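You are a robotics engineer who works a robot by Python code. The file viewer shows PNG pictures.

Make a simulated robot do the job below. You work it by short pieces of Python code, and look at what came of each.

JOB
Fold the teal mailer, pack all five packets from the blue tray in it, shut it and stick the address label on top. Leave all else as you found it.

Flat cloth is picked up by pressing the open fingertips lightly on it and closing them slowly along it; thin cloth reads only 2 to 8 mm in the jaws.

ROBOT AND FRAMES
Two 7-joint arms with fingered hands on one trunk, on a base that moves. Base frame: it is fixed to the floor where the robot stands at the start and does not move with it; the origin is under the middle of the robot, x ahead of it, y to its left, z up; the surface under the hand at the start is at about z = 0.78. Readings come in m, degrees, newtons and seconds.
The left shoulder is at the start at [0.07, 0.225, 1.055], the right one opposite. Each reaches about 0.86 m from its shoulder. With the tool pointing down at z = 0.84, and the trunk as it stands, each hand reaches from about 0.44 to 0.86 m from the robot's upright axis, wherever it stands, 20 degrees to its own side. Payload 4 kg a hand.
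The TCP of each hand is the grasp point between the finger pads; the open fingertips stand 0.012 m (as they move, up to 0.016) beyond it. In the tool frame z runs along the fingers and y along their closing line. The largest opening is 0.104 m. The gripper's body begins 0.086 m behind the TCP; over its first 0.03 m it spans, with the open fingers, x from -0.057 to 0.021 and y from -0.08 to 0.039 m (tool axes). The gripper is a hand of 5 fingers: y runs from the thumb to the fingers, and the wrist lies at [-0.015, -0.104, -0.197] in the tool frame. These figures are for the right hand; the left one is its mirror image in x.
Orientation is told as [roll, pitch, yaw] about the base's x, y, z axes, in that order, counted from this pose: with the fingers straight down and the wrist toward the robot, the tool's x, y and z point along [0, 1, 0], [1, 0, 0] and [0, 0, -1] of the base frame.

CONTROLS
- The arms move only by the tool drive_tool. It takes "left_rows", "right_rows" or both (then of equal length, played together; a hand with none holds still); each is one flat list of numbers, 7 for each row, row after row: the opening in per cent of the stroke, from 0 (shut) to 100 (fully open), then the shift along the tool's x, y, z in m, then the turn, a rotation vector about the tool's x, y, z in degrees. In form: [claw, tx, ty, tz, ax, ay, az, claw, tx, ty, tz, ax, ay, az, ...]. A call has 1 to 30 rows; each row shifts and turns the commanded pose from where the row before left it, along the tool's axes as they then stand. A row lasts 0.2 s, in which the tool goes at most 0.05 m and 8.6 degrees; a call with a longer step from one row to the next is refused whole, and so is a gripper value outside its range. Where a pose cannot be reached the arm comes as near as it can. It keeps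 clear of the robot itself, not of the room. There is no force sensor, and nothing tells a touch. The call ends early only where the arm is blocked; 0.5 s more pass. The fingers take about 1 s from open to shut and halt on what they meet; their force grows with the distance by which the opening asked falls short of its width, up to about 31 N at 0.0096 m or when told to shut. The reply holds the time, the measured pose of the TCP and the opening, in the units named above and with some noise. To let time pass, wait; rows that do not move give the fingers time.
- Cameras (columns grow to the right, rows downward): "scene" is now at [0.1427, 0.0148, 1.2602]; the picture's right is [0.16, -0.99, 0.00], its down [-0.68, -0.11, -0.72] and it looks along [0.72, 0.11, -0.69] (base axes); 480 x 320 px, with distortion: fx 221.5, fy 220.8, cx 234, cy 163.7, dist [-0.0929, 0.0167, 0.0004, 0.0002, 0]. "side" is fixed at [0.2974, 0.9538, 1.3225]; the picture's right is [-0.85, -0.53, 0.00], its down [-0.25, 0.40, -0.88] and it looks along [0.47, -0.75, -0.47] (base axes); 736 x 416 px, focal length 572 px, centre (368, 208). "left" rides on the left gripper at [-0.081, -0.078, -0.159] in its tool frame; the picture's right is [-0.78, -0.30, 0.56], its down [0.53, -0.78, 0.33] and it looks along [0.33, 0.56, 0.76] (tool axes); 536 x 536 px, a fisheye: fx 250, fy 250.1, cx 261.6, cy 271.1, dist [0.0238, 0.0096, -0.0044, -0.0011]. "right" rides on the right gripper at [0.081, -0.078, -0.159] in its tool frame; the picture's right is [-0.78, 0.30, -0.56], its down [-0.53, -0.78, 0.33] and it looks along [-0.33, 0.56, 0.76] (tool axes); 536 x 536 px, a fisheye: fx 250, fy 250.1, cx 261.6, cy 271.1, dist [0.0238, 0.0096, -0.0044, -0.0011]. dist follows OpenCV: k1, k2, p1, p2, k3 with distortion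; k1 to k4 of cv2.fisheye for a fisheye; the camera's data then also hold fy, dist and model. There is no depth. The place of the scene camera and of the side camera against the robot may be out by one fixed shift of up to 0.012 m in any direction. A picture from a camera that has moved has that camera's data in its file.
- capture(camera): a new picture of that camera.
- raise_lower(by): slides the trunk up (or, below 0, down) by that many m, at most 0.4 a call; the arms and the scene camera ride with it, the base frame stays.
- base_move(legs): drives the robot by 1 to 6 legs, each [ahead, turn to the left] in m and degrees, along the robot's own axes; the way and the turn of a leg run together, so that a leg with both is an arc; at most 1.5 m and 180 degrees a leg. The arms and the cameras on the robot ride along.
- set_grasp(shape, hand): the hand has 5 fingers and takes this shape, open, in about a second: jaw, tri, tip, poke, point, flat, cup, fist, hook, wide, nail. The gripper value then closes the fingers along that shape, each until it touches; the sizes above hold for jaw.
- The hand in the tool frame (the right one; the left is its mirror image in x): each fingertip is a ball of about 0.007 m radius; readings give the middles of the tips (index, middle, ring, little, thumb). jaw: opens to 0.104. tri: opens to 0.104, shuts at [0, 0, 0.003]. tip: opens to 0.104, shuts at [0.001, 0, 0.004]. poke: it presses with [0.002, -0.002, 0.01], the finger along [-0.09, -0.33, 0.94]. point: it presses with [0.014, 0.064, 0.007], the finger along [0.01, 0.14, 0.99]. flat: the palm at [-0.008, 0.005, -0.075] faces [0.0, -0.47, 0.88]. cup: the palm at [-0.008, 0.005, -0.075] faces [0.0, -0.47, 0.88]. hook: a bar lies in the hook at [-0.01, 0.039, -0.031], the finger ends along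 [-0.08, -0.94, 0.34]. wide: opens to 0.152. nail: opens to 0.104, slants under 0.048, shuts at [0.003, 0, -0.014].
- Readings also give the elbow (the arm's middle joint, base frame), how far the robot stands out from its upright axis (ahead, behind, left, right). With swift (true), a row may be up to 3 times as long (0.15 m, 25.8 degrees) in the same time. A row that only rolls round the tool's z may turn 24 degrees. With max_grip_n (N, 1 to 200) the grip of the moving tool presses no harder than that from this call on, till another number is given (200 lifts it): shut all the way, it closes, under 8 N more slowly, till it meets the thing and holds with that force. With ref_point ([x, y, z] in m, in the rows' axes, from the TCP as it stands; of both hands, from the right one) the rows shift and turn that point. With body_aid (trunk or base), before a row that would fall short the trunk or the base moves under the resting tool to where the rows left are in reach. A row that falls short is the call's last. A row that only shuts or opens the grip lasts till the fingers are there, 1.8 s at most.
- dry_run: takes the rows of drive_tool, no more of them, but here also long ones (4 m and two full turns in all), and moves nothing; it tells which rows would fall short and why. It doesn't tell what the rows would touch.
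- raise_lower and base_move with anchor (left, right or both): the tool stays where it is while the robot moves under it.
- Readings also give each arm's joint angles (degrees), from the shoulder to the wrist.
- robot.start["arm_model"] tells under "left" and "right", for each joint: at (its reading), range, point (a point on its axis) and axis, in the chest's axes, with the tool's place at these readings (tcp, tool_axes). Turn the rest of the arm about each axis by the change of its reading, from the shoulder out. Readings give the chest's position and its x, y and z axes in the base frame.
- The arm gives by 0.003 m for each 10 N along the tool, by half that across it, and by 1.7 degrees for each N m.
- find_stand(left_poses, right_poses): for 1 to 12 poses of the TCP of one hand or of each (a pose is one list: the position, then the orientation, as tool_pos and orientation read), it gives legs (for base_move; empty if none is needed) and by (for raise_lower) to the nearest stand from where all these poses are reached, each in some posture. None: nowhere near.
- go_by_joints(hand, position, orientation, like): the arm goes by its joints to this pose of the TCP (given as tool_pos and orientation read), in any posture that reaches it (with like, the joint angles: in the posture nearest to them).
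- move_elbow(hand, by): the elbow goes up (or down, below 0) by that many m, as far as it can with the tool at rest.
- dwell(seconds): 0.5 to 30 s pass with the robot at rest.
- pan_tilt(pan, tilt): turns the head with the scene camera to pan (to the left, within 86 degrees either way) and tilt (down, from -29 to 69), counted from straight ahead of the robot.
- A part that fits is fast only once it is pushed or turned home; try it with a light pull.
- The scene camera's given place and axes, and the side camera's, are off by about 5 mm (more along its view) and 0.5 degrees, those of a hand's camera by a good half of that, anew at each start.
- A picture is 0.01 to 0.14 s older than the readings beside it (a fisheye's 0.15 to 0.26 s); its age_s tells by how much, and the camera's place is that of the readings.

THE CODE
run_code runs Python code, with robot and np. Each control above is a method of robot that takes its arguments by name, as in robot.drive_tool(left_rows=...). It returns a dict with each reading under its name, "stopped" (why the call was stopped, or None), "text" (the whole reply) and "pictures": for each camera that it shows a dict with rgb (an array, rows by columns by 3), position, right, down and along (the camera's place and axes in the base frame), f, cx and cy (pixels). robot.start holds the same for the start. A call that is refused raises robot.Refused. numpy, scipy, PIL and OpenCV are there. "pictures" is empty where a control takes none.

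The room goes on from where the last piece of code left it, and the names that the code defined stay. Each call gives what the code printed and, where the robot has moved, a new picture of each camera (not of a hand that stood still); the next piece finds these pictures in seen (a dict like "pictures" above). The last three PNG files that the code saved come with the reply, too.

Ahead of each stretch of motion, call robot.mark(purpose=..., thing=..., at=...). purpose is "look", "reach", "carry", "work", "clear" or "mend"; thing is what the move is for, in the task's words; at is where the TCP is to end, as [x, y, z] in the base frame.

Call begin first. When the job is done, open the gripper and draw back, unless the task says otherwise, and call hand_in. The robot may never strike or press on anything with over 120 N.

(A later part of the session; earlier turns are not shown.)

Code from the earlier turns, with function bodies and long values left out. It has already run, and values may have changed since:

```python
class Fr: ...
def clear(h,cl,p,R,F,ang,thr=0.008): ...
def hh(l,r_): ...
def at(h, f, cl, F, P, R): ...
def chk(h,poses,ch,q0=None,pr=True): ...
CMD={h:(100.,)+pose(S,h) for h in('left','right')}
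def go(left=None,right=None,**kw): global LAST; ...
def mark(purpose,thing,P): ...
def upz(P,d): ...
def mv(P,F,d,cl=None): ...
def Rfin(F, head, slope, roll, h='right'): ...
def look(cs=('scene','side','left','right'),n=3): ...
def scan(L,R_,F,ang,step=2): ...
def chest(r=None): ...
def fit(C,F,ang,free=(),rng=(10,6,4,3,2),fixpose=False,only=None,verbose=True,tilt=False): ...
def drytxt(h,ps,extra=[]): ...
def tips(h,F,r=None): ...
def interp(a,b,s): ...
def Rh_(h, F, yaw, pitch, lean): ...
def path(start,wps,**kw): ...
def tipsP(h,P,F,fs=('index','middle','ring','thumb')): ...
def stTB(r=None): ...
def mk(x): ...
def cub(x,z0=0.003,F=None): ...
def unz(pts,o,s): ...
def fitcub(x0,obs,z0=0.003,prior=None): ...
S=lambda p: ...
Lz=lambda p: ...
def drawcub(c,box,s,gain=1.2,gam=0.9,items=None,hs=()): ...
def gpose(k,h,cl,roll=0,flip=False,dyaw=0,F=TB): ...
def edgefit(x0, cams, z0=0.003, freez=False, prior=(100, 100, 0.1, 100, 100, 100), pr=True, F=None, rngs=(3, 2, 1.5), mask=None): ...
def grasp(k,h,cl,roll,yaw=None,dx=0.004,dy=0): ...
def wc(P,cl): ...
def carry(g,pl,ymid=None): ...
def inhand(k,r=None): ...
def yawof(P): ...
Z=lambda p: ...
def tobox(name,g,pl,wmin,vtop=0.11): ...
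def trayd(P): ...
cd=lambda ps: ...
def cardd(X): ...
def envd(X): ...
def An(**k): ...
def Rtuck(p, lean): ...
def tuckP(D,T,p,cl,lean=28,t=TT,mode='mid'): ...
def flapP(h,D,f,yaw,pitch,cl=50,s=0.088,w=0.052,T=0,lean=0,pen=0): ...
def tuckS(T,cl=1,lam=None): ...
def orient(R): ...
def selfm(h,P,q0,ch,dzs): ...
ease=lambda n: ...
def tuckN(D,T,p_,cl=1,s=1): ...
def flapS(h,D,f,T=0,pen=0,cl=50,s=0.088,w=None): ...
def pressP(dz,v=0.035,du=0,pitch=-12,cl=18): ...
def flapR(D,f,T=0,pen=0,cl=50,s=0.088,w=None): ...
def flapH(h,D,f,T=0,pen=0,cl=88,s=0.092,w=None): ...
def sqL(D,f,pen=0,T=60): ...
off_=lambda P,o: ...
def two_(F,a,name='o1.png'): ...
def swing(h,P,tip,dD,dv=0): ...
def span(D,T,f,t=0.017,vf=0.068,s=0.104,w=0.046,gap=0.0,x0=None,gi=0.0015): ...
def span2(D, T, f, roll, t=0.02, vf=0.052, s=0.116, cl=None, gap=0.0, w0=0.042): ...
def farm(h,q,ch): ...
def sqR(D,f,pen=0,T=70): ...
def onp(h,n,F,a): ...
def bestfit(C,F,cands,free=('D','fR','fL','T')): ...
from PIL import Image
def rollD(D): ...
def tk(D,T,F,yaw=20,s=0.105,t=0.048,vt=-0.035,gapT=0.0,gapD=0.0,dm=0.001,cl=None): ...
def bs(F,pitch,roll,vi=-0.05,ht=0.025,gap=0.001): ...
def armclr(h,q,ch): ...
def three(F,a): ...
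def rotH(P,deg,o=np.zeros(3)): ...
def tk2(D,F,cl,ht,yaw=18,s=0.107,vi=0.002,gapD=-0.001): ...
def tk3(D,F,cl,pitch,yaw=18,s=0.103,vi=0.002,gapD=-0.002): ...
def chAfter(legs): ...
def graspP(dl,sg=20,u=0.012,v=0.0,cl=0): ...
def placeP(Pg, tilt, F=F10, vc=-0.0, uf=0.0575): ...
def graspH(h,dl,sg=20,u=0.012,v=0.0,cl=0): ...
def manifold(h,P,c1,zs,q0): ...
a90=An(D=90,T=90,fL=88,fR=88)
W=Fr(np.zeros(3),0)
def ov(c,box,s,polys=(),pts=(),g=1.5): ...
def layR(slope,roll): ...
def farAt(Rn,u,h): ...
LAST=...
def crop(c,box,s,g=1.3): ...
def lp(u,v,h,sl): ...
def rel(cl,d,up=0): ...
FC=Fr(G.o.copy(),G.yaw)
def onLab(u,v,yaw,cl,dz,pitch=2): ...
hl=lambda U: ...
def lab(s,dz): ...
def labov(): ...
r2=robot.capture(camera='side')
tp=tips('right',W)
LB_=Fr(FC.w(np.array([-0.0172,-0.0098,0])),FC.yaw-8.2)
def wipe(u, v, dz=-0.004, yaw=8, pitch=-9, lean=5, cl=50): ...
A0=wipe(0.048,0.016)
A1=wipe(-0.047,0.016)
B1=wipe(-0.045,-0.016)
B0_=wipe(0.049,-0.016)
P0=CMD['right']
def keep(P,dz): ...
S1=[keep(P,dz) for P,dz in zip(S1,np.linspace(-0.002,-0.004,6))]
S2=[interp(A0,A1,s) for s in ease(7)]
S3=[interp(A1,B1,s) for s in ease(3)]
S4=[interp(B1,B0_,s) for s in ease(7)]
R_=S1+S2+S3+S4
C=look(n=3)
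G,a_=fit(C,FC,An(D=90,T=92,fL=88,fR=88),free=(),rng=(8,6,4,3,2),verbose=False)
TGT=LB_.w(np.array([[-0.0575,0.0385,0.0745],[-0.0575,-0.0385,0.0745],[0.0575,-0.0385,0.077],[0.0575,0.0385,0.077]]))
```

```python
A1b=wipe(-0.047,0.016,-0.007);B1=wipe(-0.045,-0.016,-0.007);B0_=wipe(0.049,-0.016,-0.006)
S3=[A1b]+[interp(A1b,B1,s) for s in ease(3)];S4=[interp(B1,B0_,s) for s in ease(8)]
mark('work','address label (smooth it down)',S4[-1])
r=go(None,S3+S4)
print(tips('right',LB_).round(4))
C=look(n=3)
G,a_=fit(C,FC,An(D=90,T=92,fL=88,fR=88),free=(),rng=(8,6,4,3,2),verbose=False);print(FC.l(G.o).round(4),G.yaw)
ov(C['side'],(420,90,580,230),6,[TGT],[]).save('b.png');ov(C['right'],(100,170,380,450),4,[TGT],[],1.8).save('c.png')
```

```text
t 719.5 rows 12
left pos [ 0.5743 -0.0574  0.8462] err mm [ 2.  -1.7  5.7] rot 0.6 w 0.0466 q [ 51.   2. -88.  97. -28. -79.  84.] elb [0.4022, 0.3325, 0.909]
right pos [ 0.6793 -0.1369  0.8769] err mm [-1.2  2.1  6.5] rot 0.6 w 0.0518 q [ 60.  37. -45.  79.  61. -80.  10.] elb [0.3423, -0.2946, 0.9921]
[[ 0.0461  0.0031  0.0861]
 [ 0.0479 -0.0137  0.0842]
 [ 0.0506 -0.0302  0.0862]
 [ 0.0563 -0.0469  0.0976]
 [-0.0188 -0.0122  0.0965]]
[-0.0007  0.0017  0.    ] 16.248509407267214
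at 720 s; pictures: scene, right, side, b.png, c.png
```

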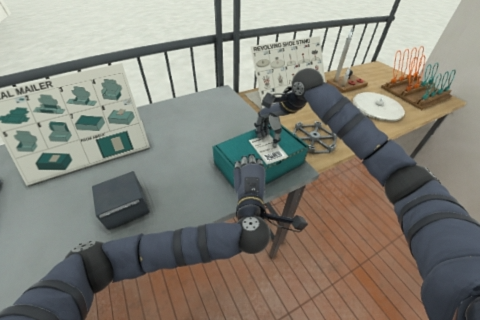

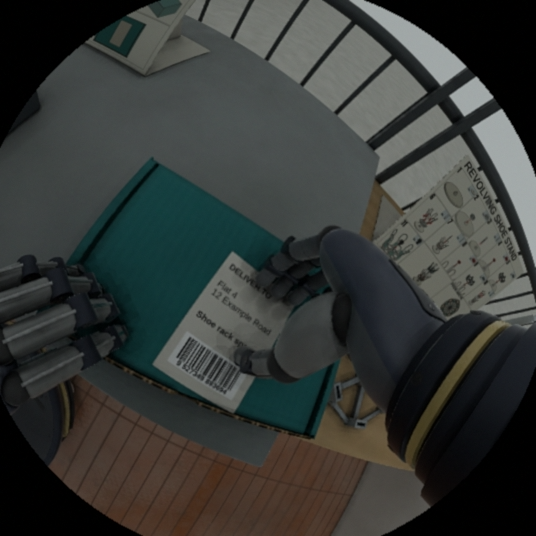

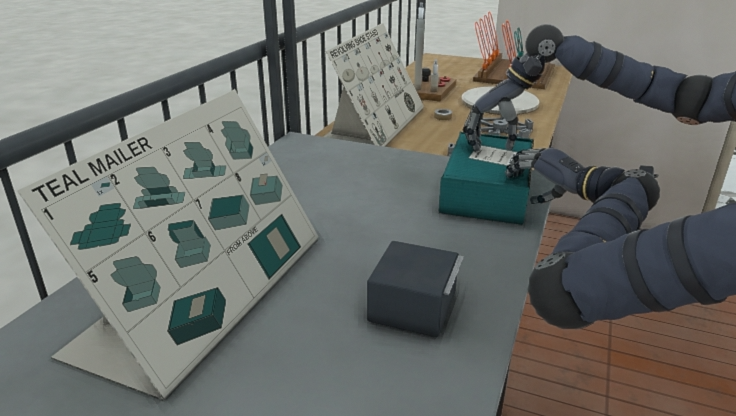

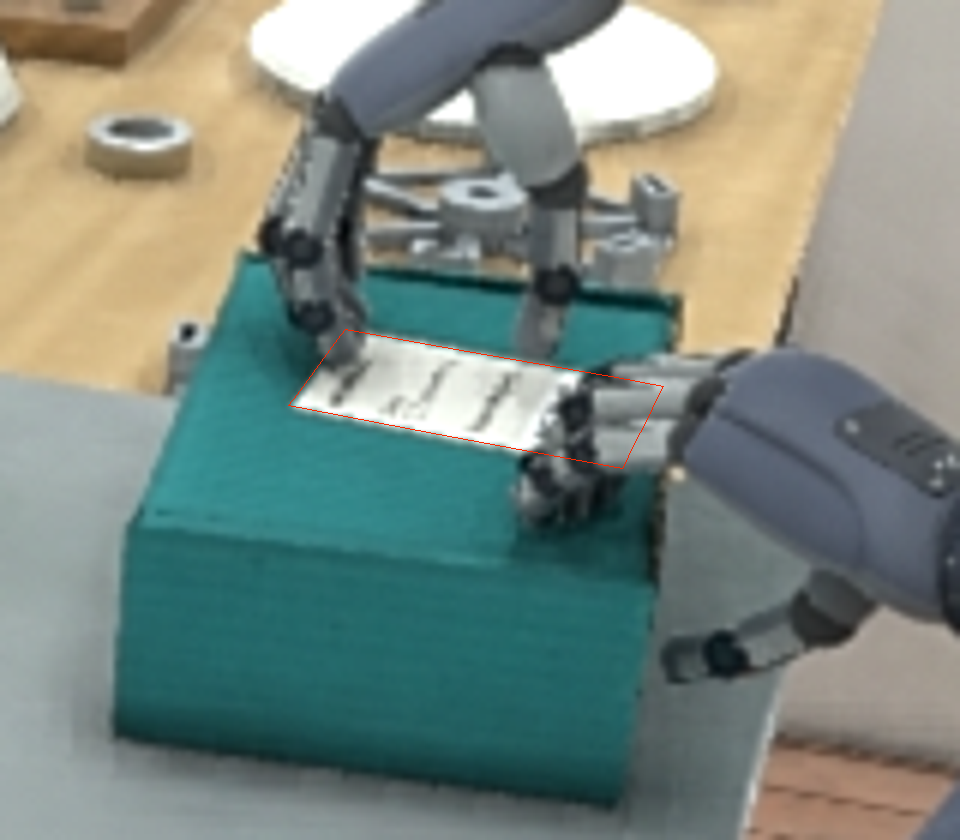

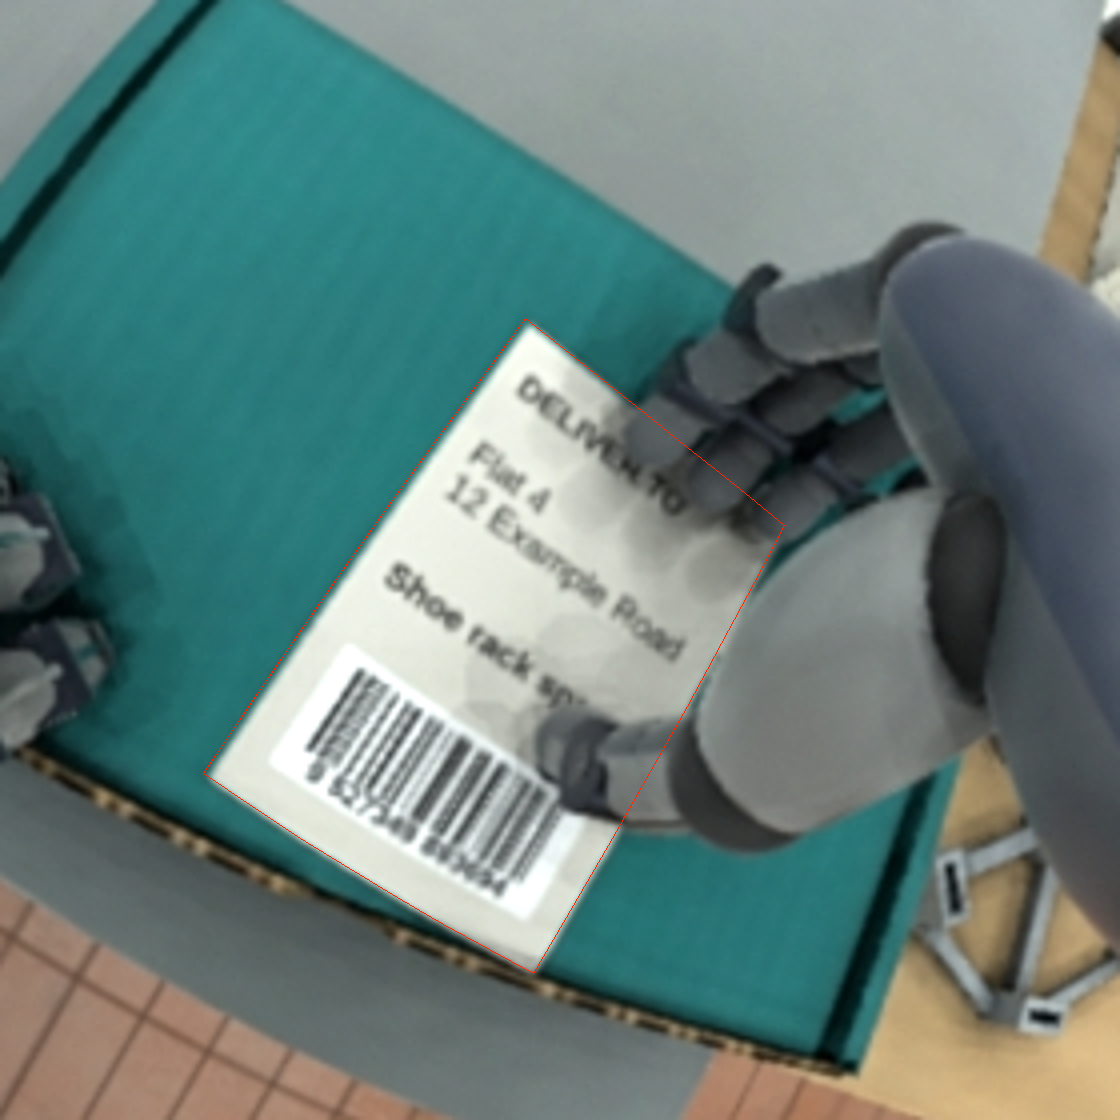

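```python
Q0=CMD['left'];P0=CMD['right']
Le=(100,np.array([0.56,0.085,1.02]),Rfin(W,-32,45,0,'left'))
Re=(100,np.array([0.58,-0.27,1.03]),Rh_('right',FC,5,0,3))
n=10
L=path(Q0,[mv(Q0,FC,[-0.002,0,0.016])+(0.009,),(60,Q0[1]+np.array([-0.02,0.015,0.075]),interp(Q0,Le,0.3)[2]),Le],n=n)
R_=path(P0,[upz(P0,0.018)+(0.009,),(65,P0[1]+np.array([-0.015,-0.025,0.075]),interp(P0,Re,0.3)[2]),Re],n=n)
scan(L,R_,FC,a90,2);dl,dr=drytxt('left',L),drytxt('right',R_);print(dl,dr)
if dl.startswith('every') and dr.startswith('every'):
    mark('clear','teal mailer',R_[-1])
    r=go(L,R_)
    r=robot.dwell(seconds=3);LAST=r
    C=look(n=5)
    G,a_=fit(C,FC,An(D=90,T=92,fL=88,fR=88),free=('D',),rng=(6,4,3,2),verbose=False);print(FC.l(G.o).round(4),G.yaw,a_['D'])
    crop(C['side'],(420,110,570,240),7,1.6).save('a.png');crop(C['scene'],(195,105,335,215),8,1.3).save('b.png');Image.fromarray(np.hstack([np.array(crop(C[k],(0,0,536,536),2,1.8)) for k in('left','right')])).save('c.png')
```

```text
0 ['D:middleT -5', 'T:indexT 2'] ['D:middleT -3'] indexT-thumbT 82
2 [] [] indexT-thumbT 89
4 [] [] indexT-thumbP 122
6 [] [] palm-cam 168
8 [] [] indexT-indexP 238
9 [] [] indexT-indexP 285
every row is in reach every row is in reach
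t 722.7 rows 10
left pos [0.5615 0.0816 1.0191] err mm [ 1.5 -3.4 -0.9] rot 0.1 w 0.0975 q [ 64.  33. -71. 134.   2. -72.  68.] elb [0.4204, 0.5063, 0.9939]
right pos [ 0.5779 -0.2689  1.0304] err mm [-2.1  1.1  0.4] rot 0.2 w 0.0993 q [ 61.  62. -29.  94.  82. -88.  -2.] elb [0.2409, -0.3886, 1.0531]
[-0.0014  0.001   0.    ] 16.312758526431285 90.95415411179556
at 737 s; pictures: scene, right, left, side, a.png, b.png
```

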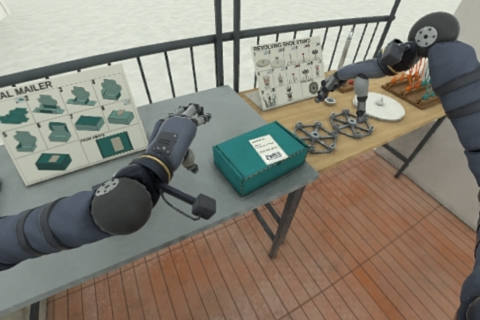

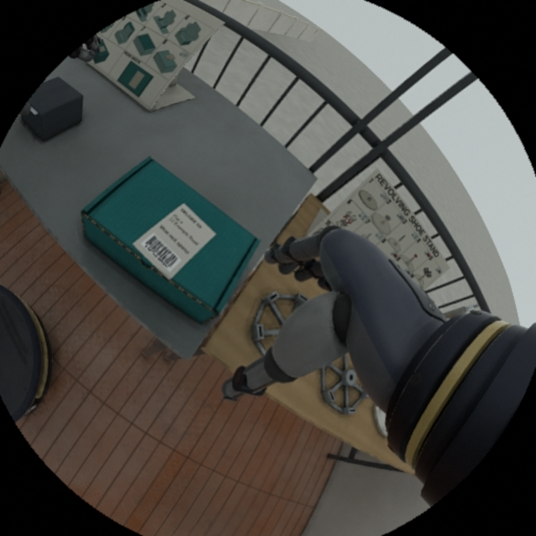

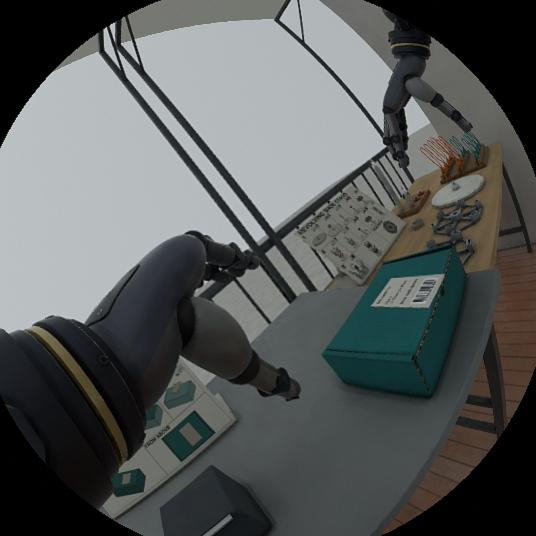

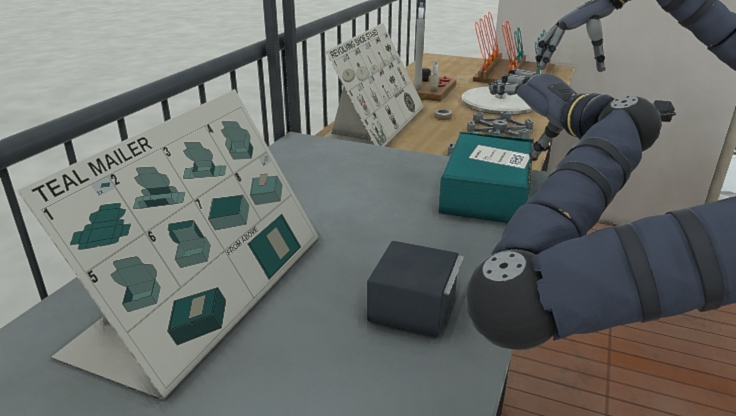

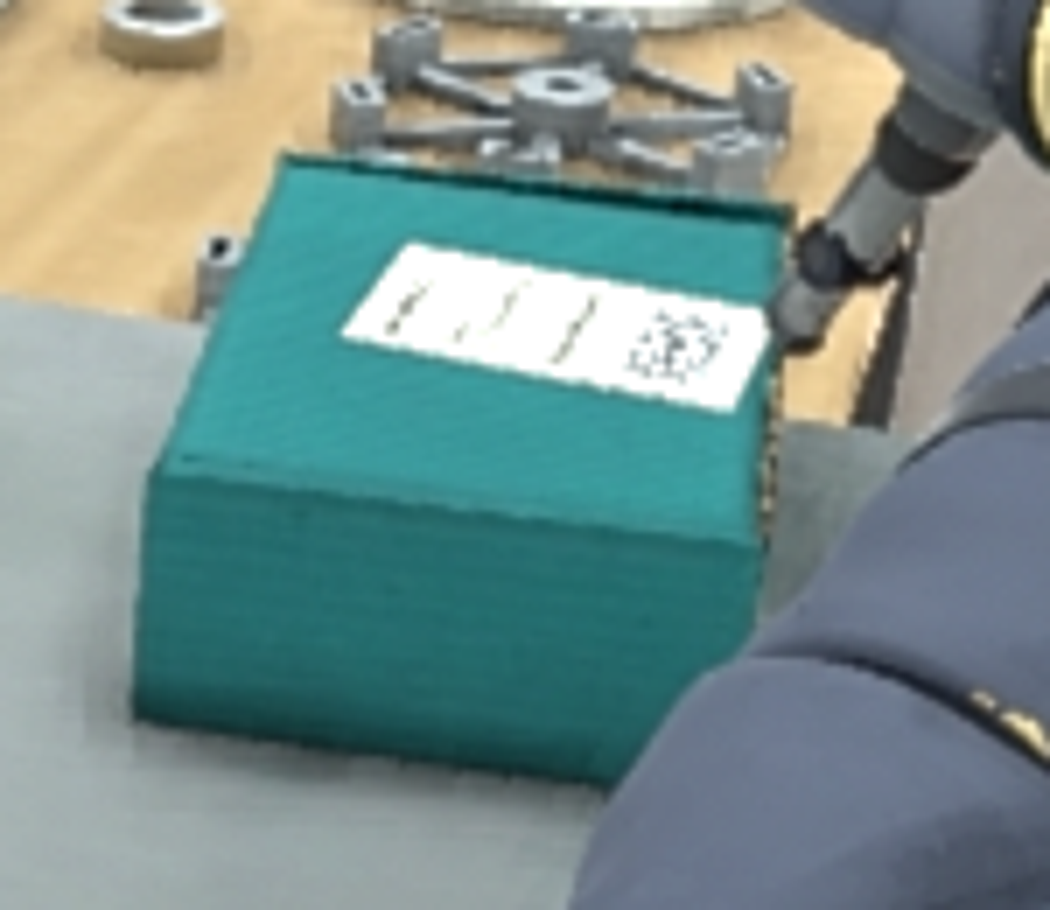

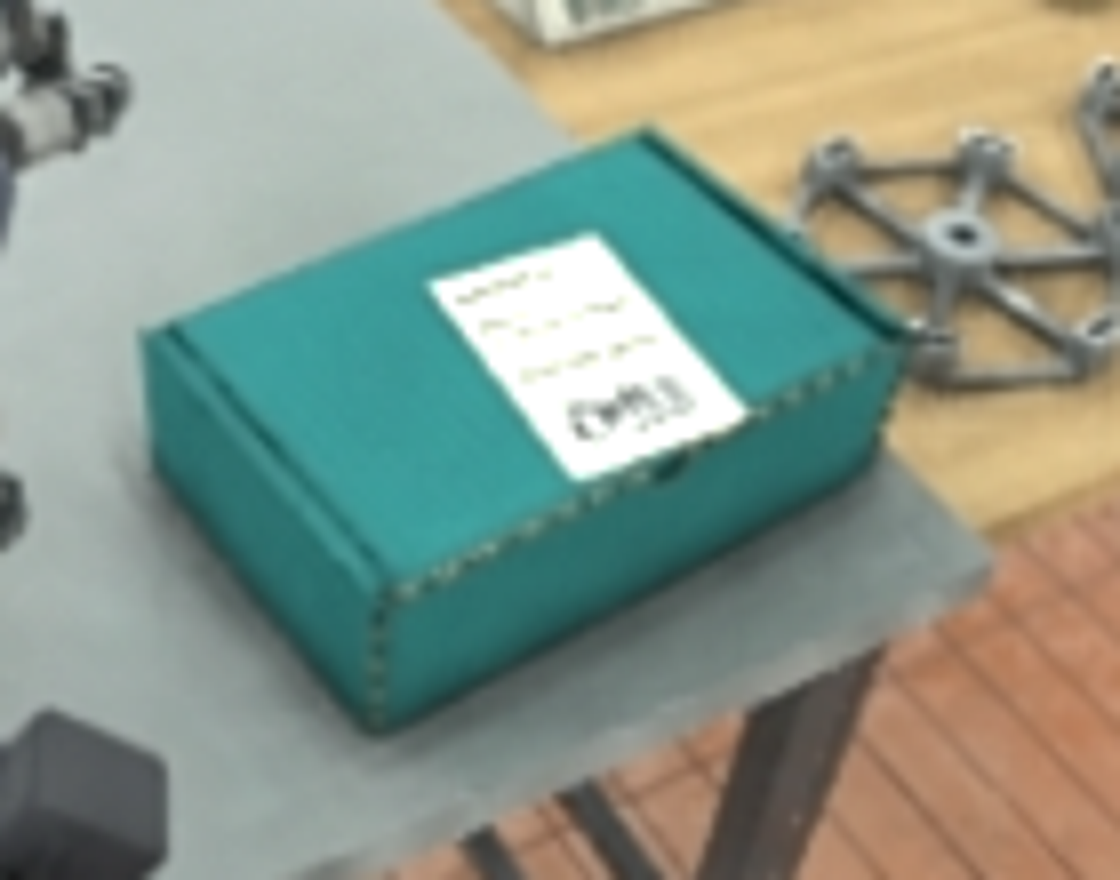

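```python
s0=robot.start['pictures']['side']['rgb'];s1=C['side']['rgb']
Image.fromarray(np.vstack([s0,s1])).resize((1288,1456),Image.LANCZOS).save('a.png')
```

```text
at 737 s; pictures: a.png
```

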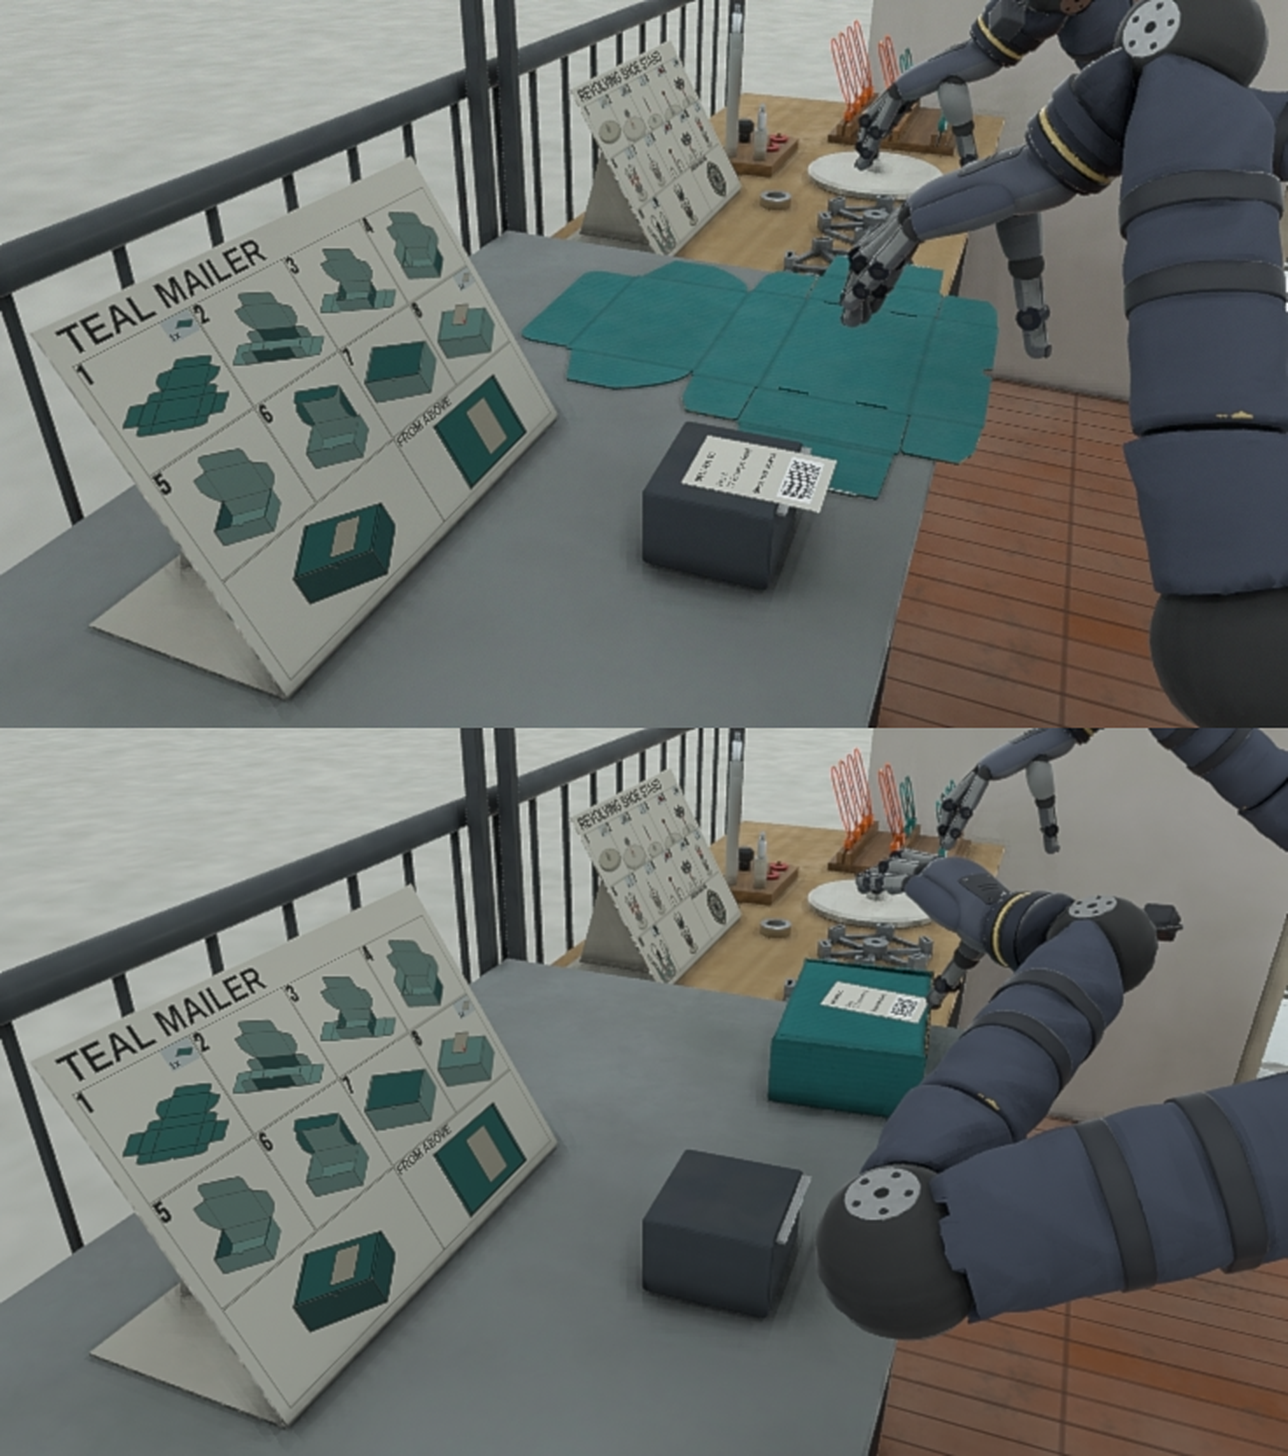

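Request:
hand_in()

```text
Handed in.
```

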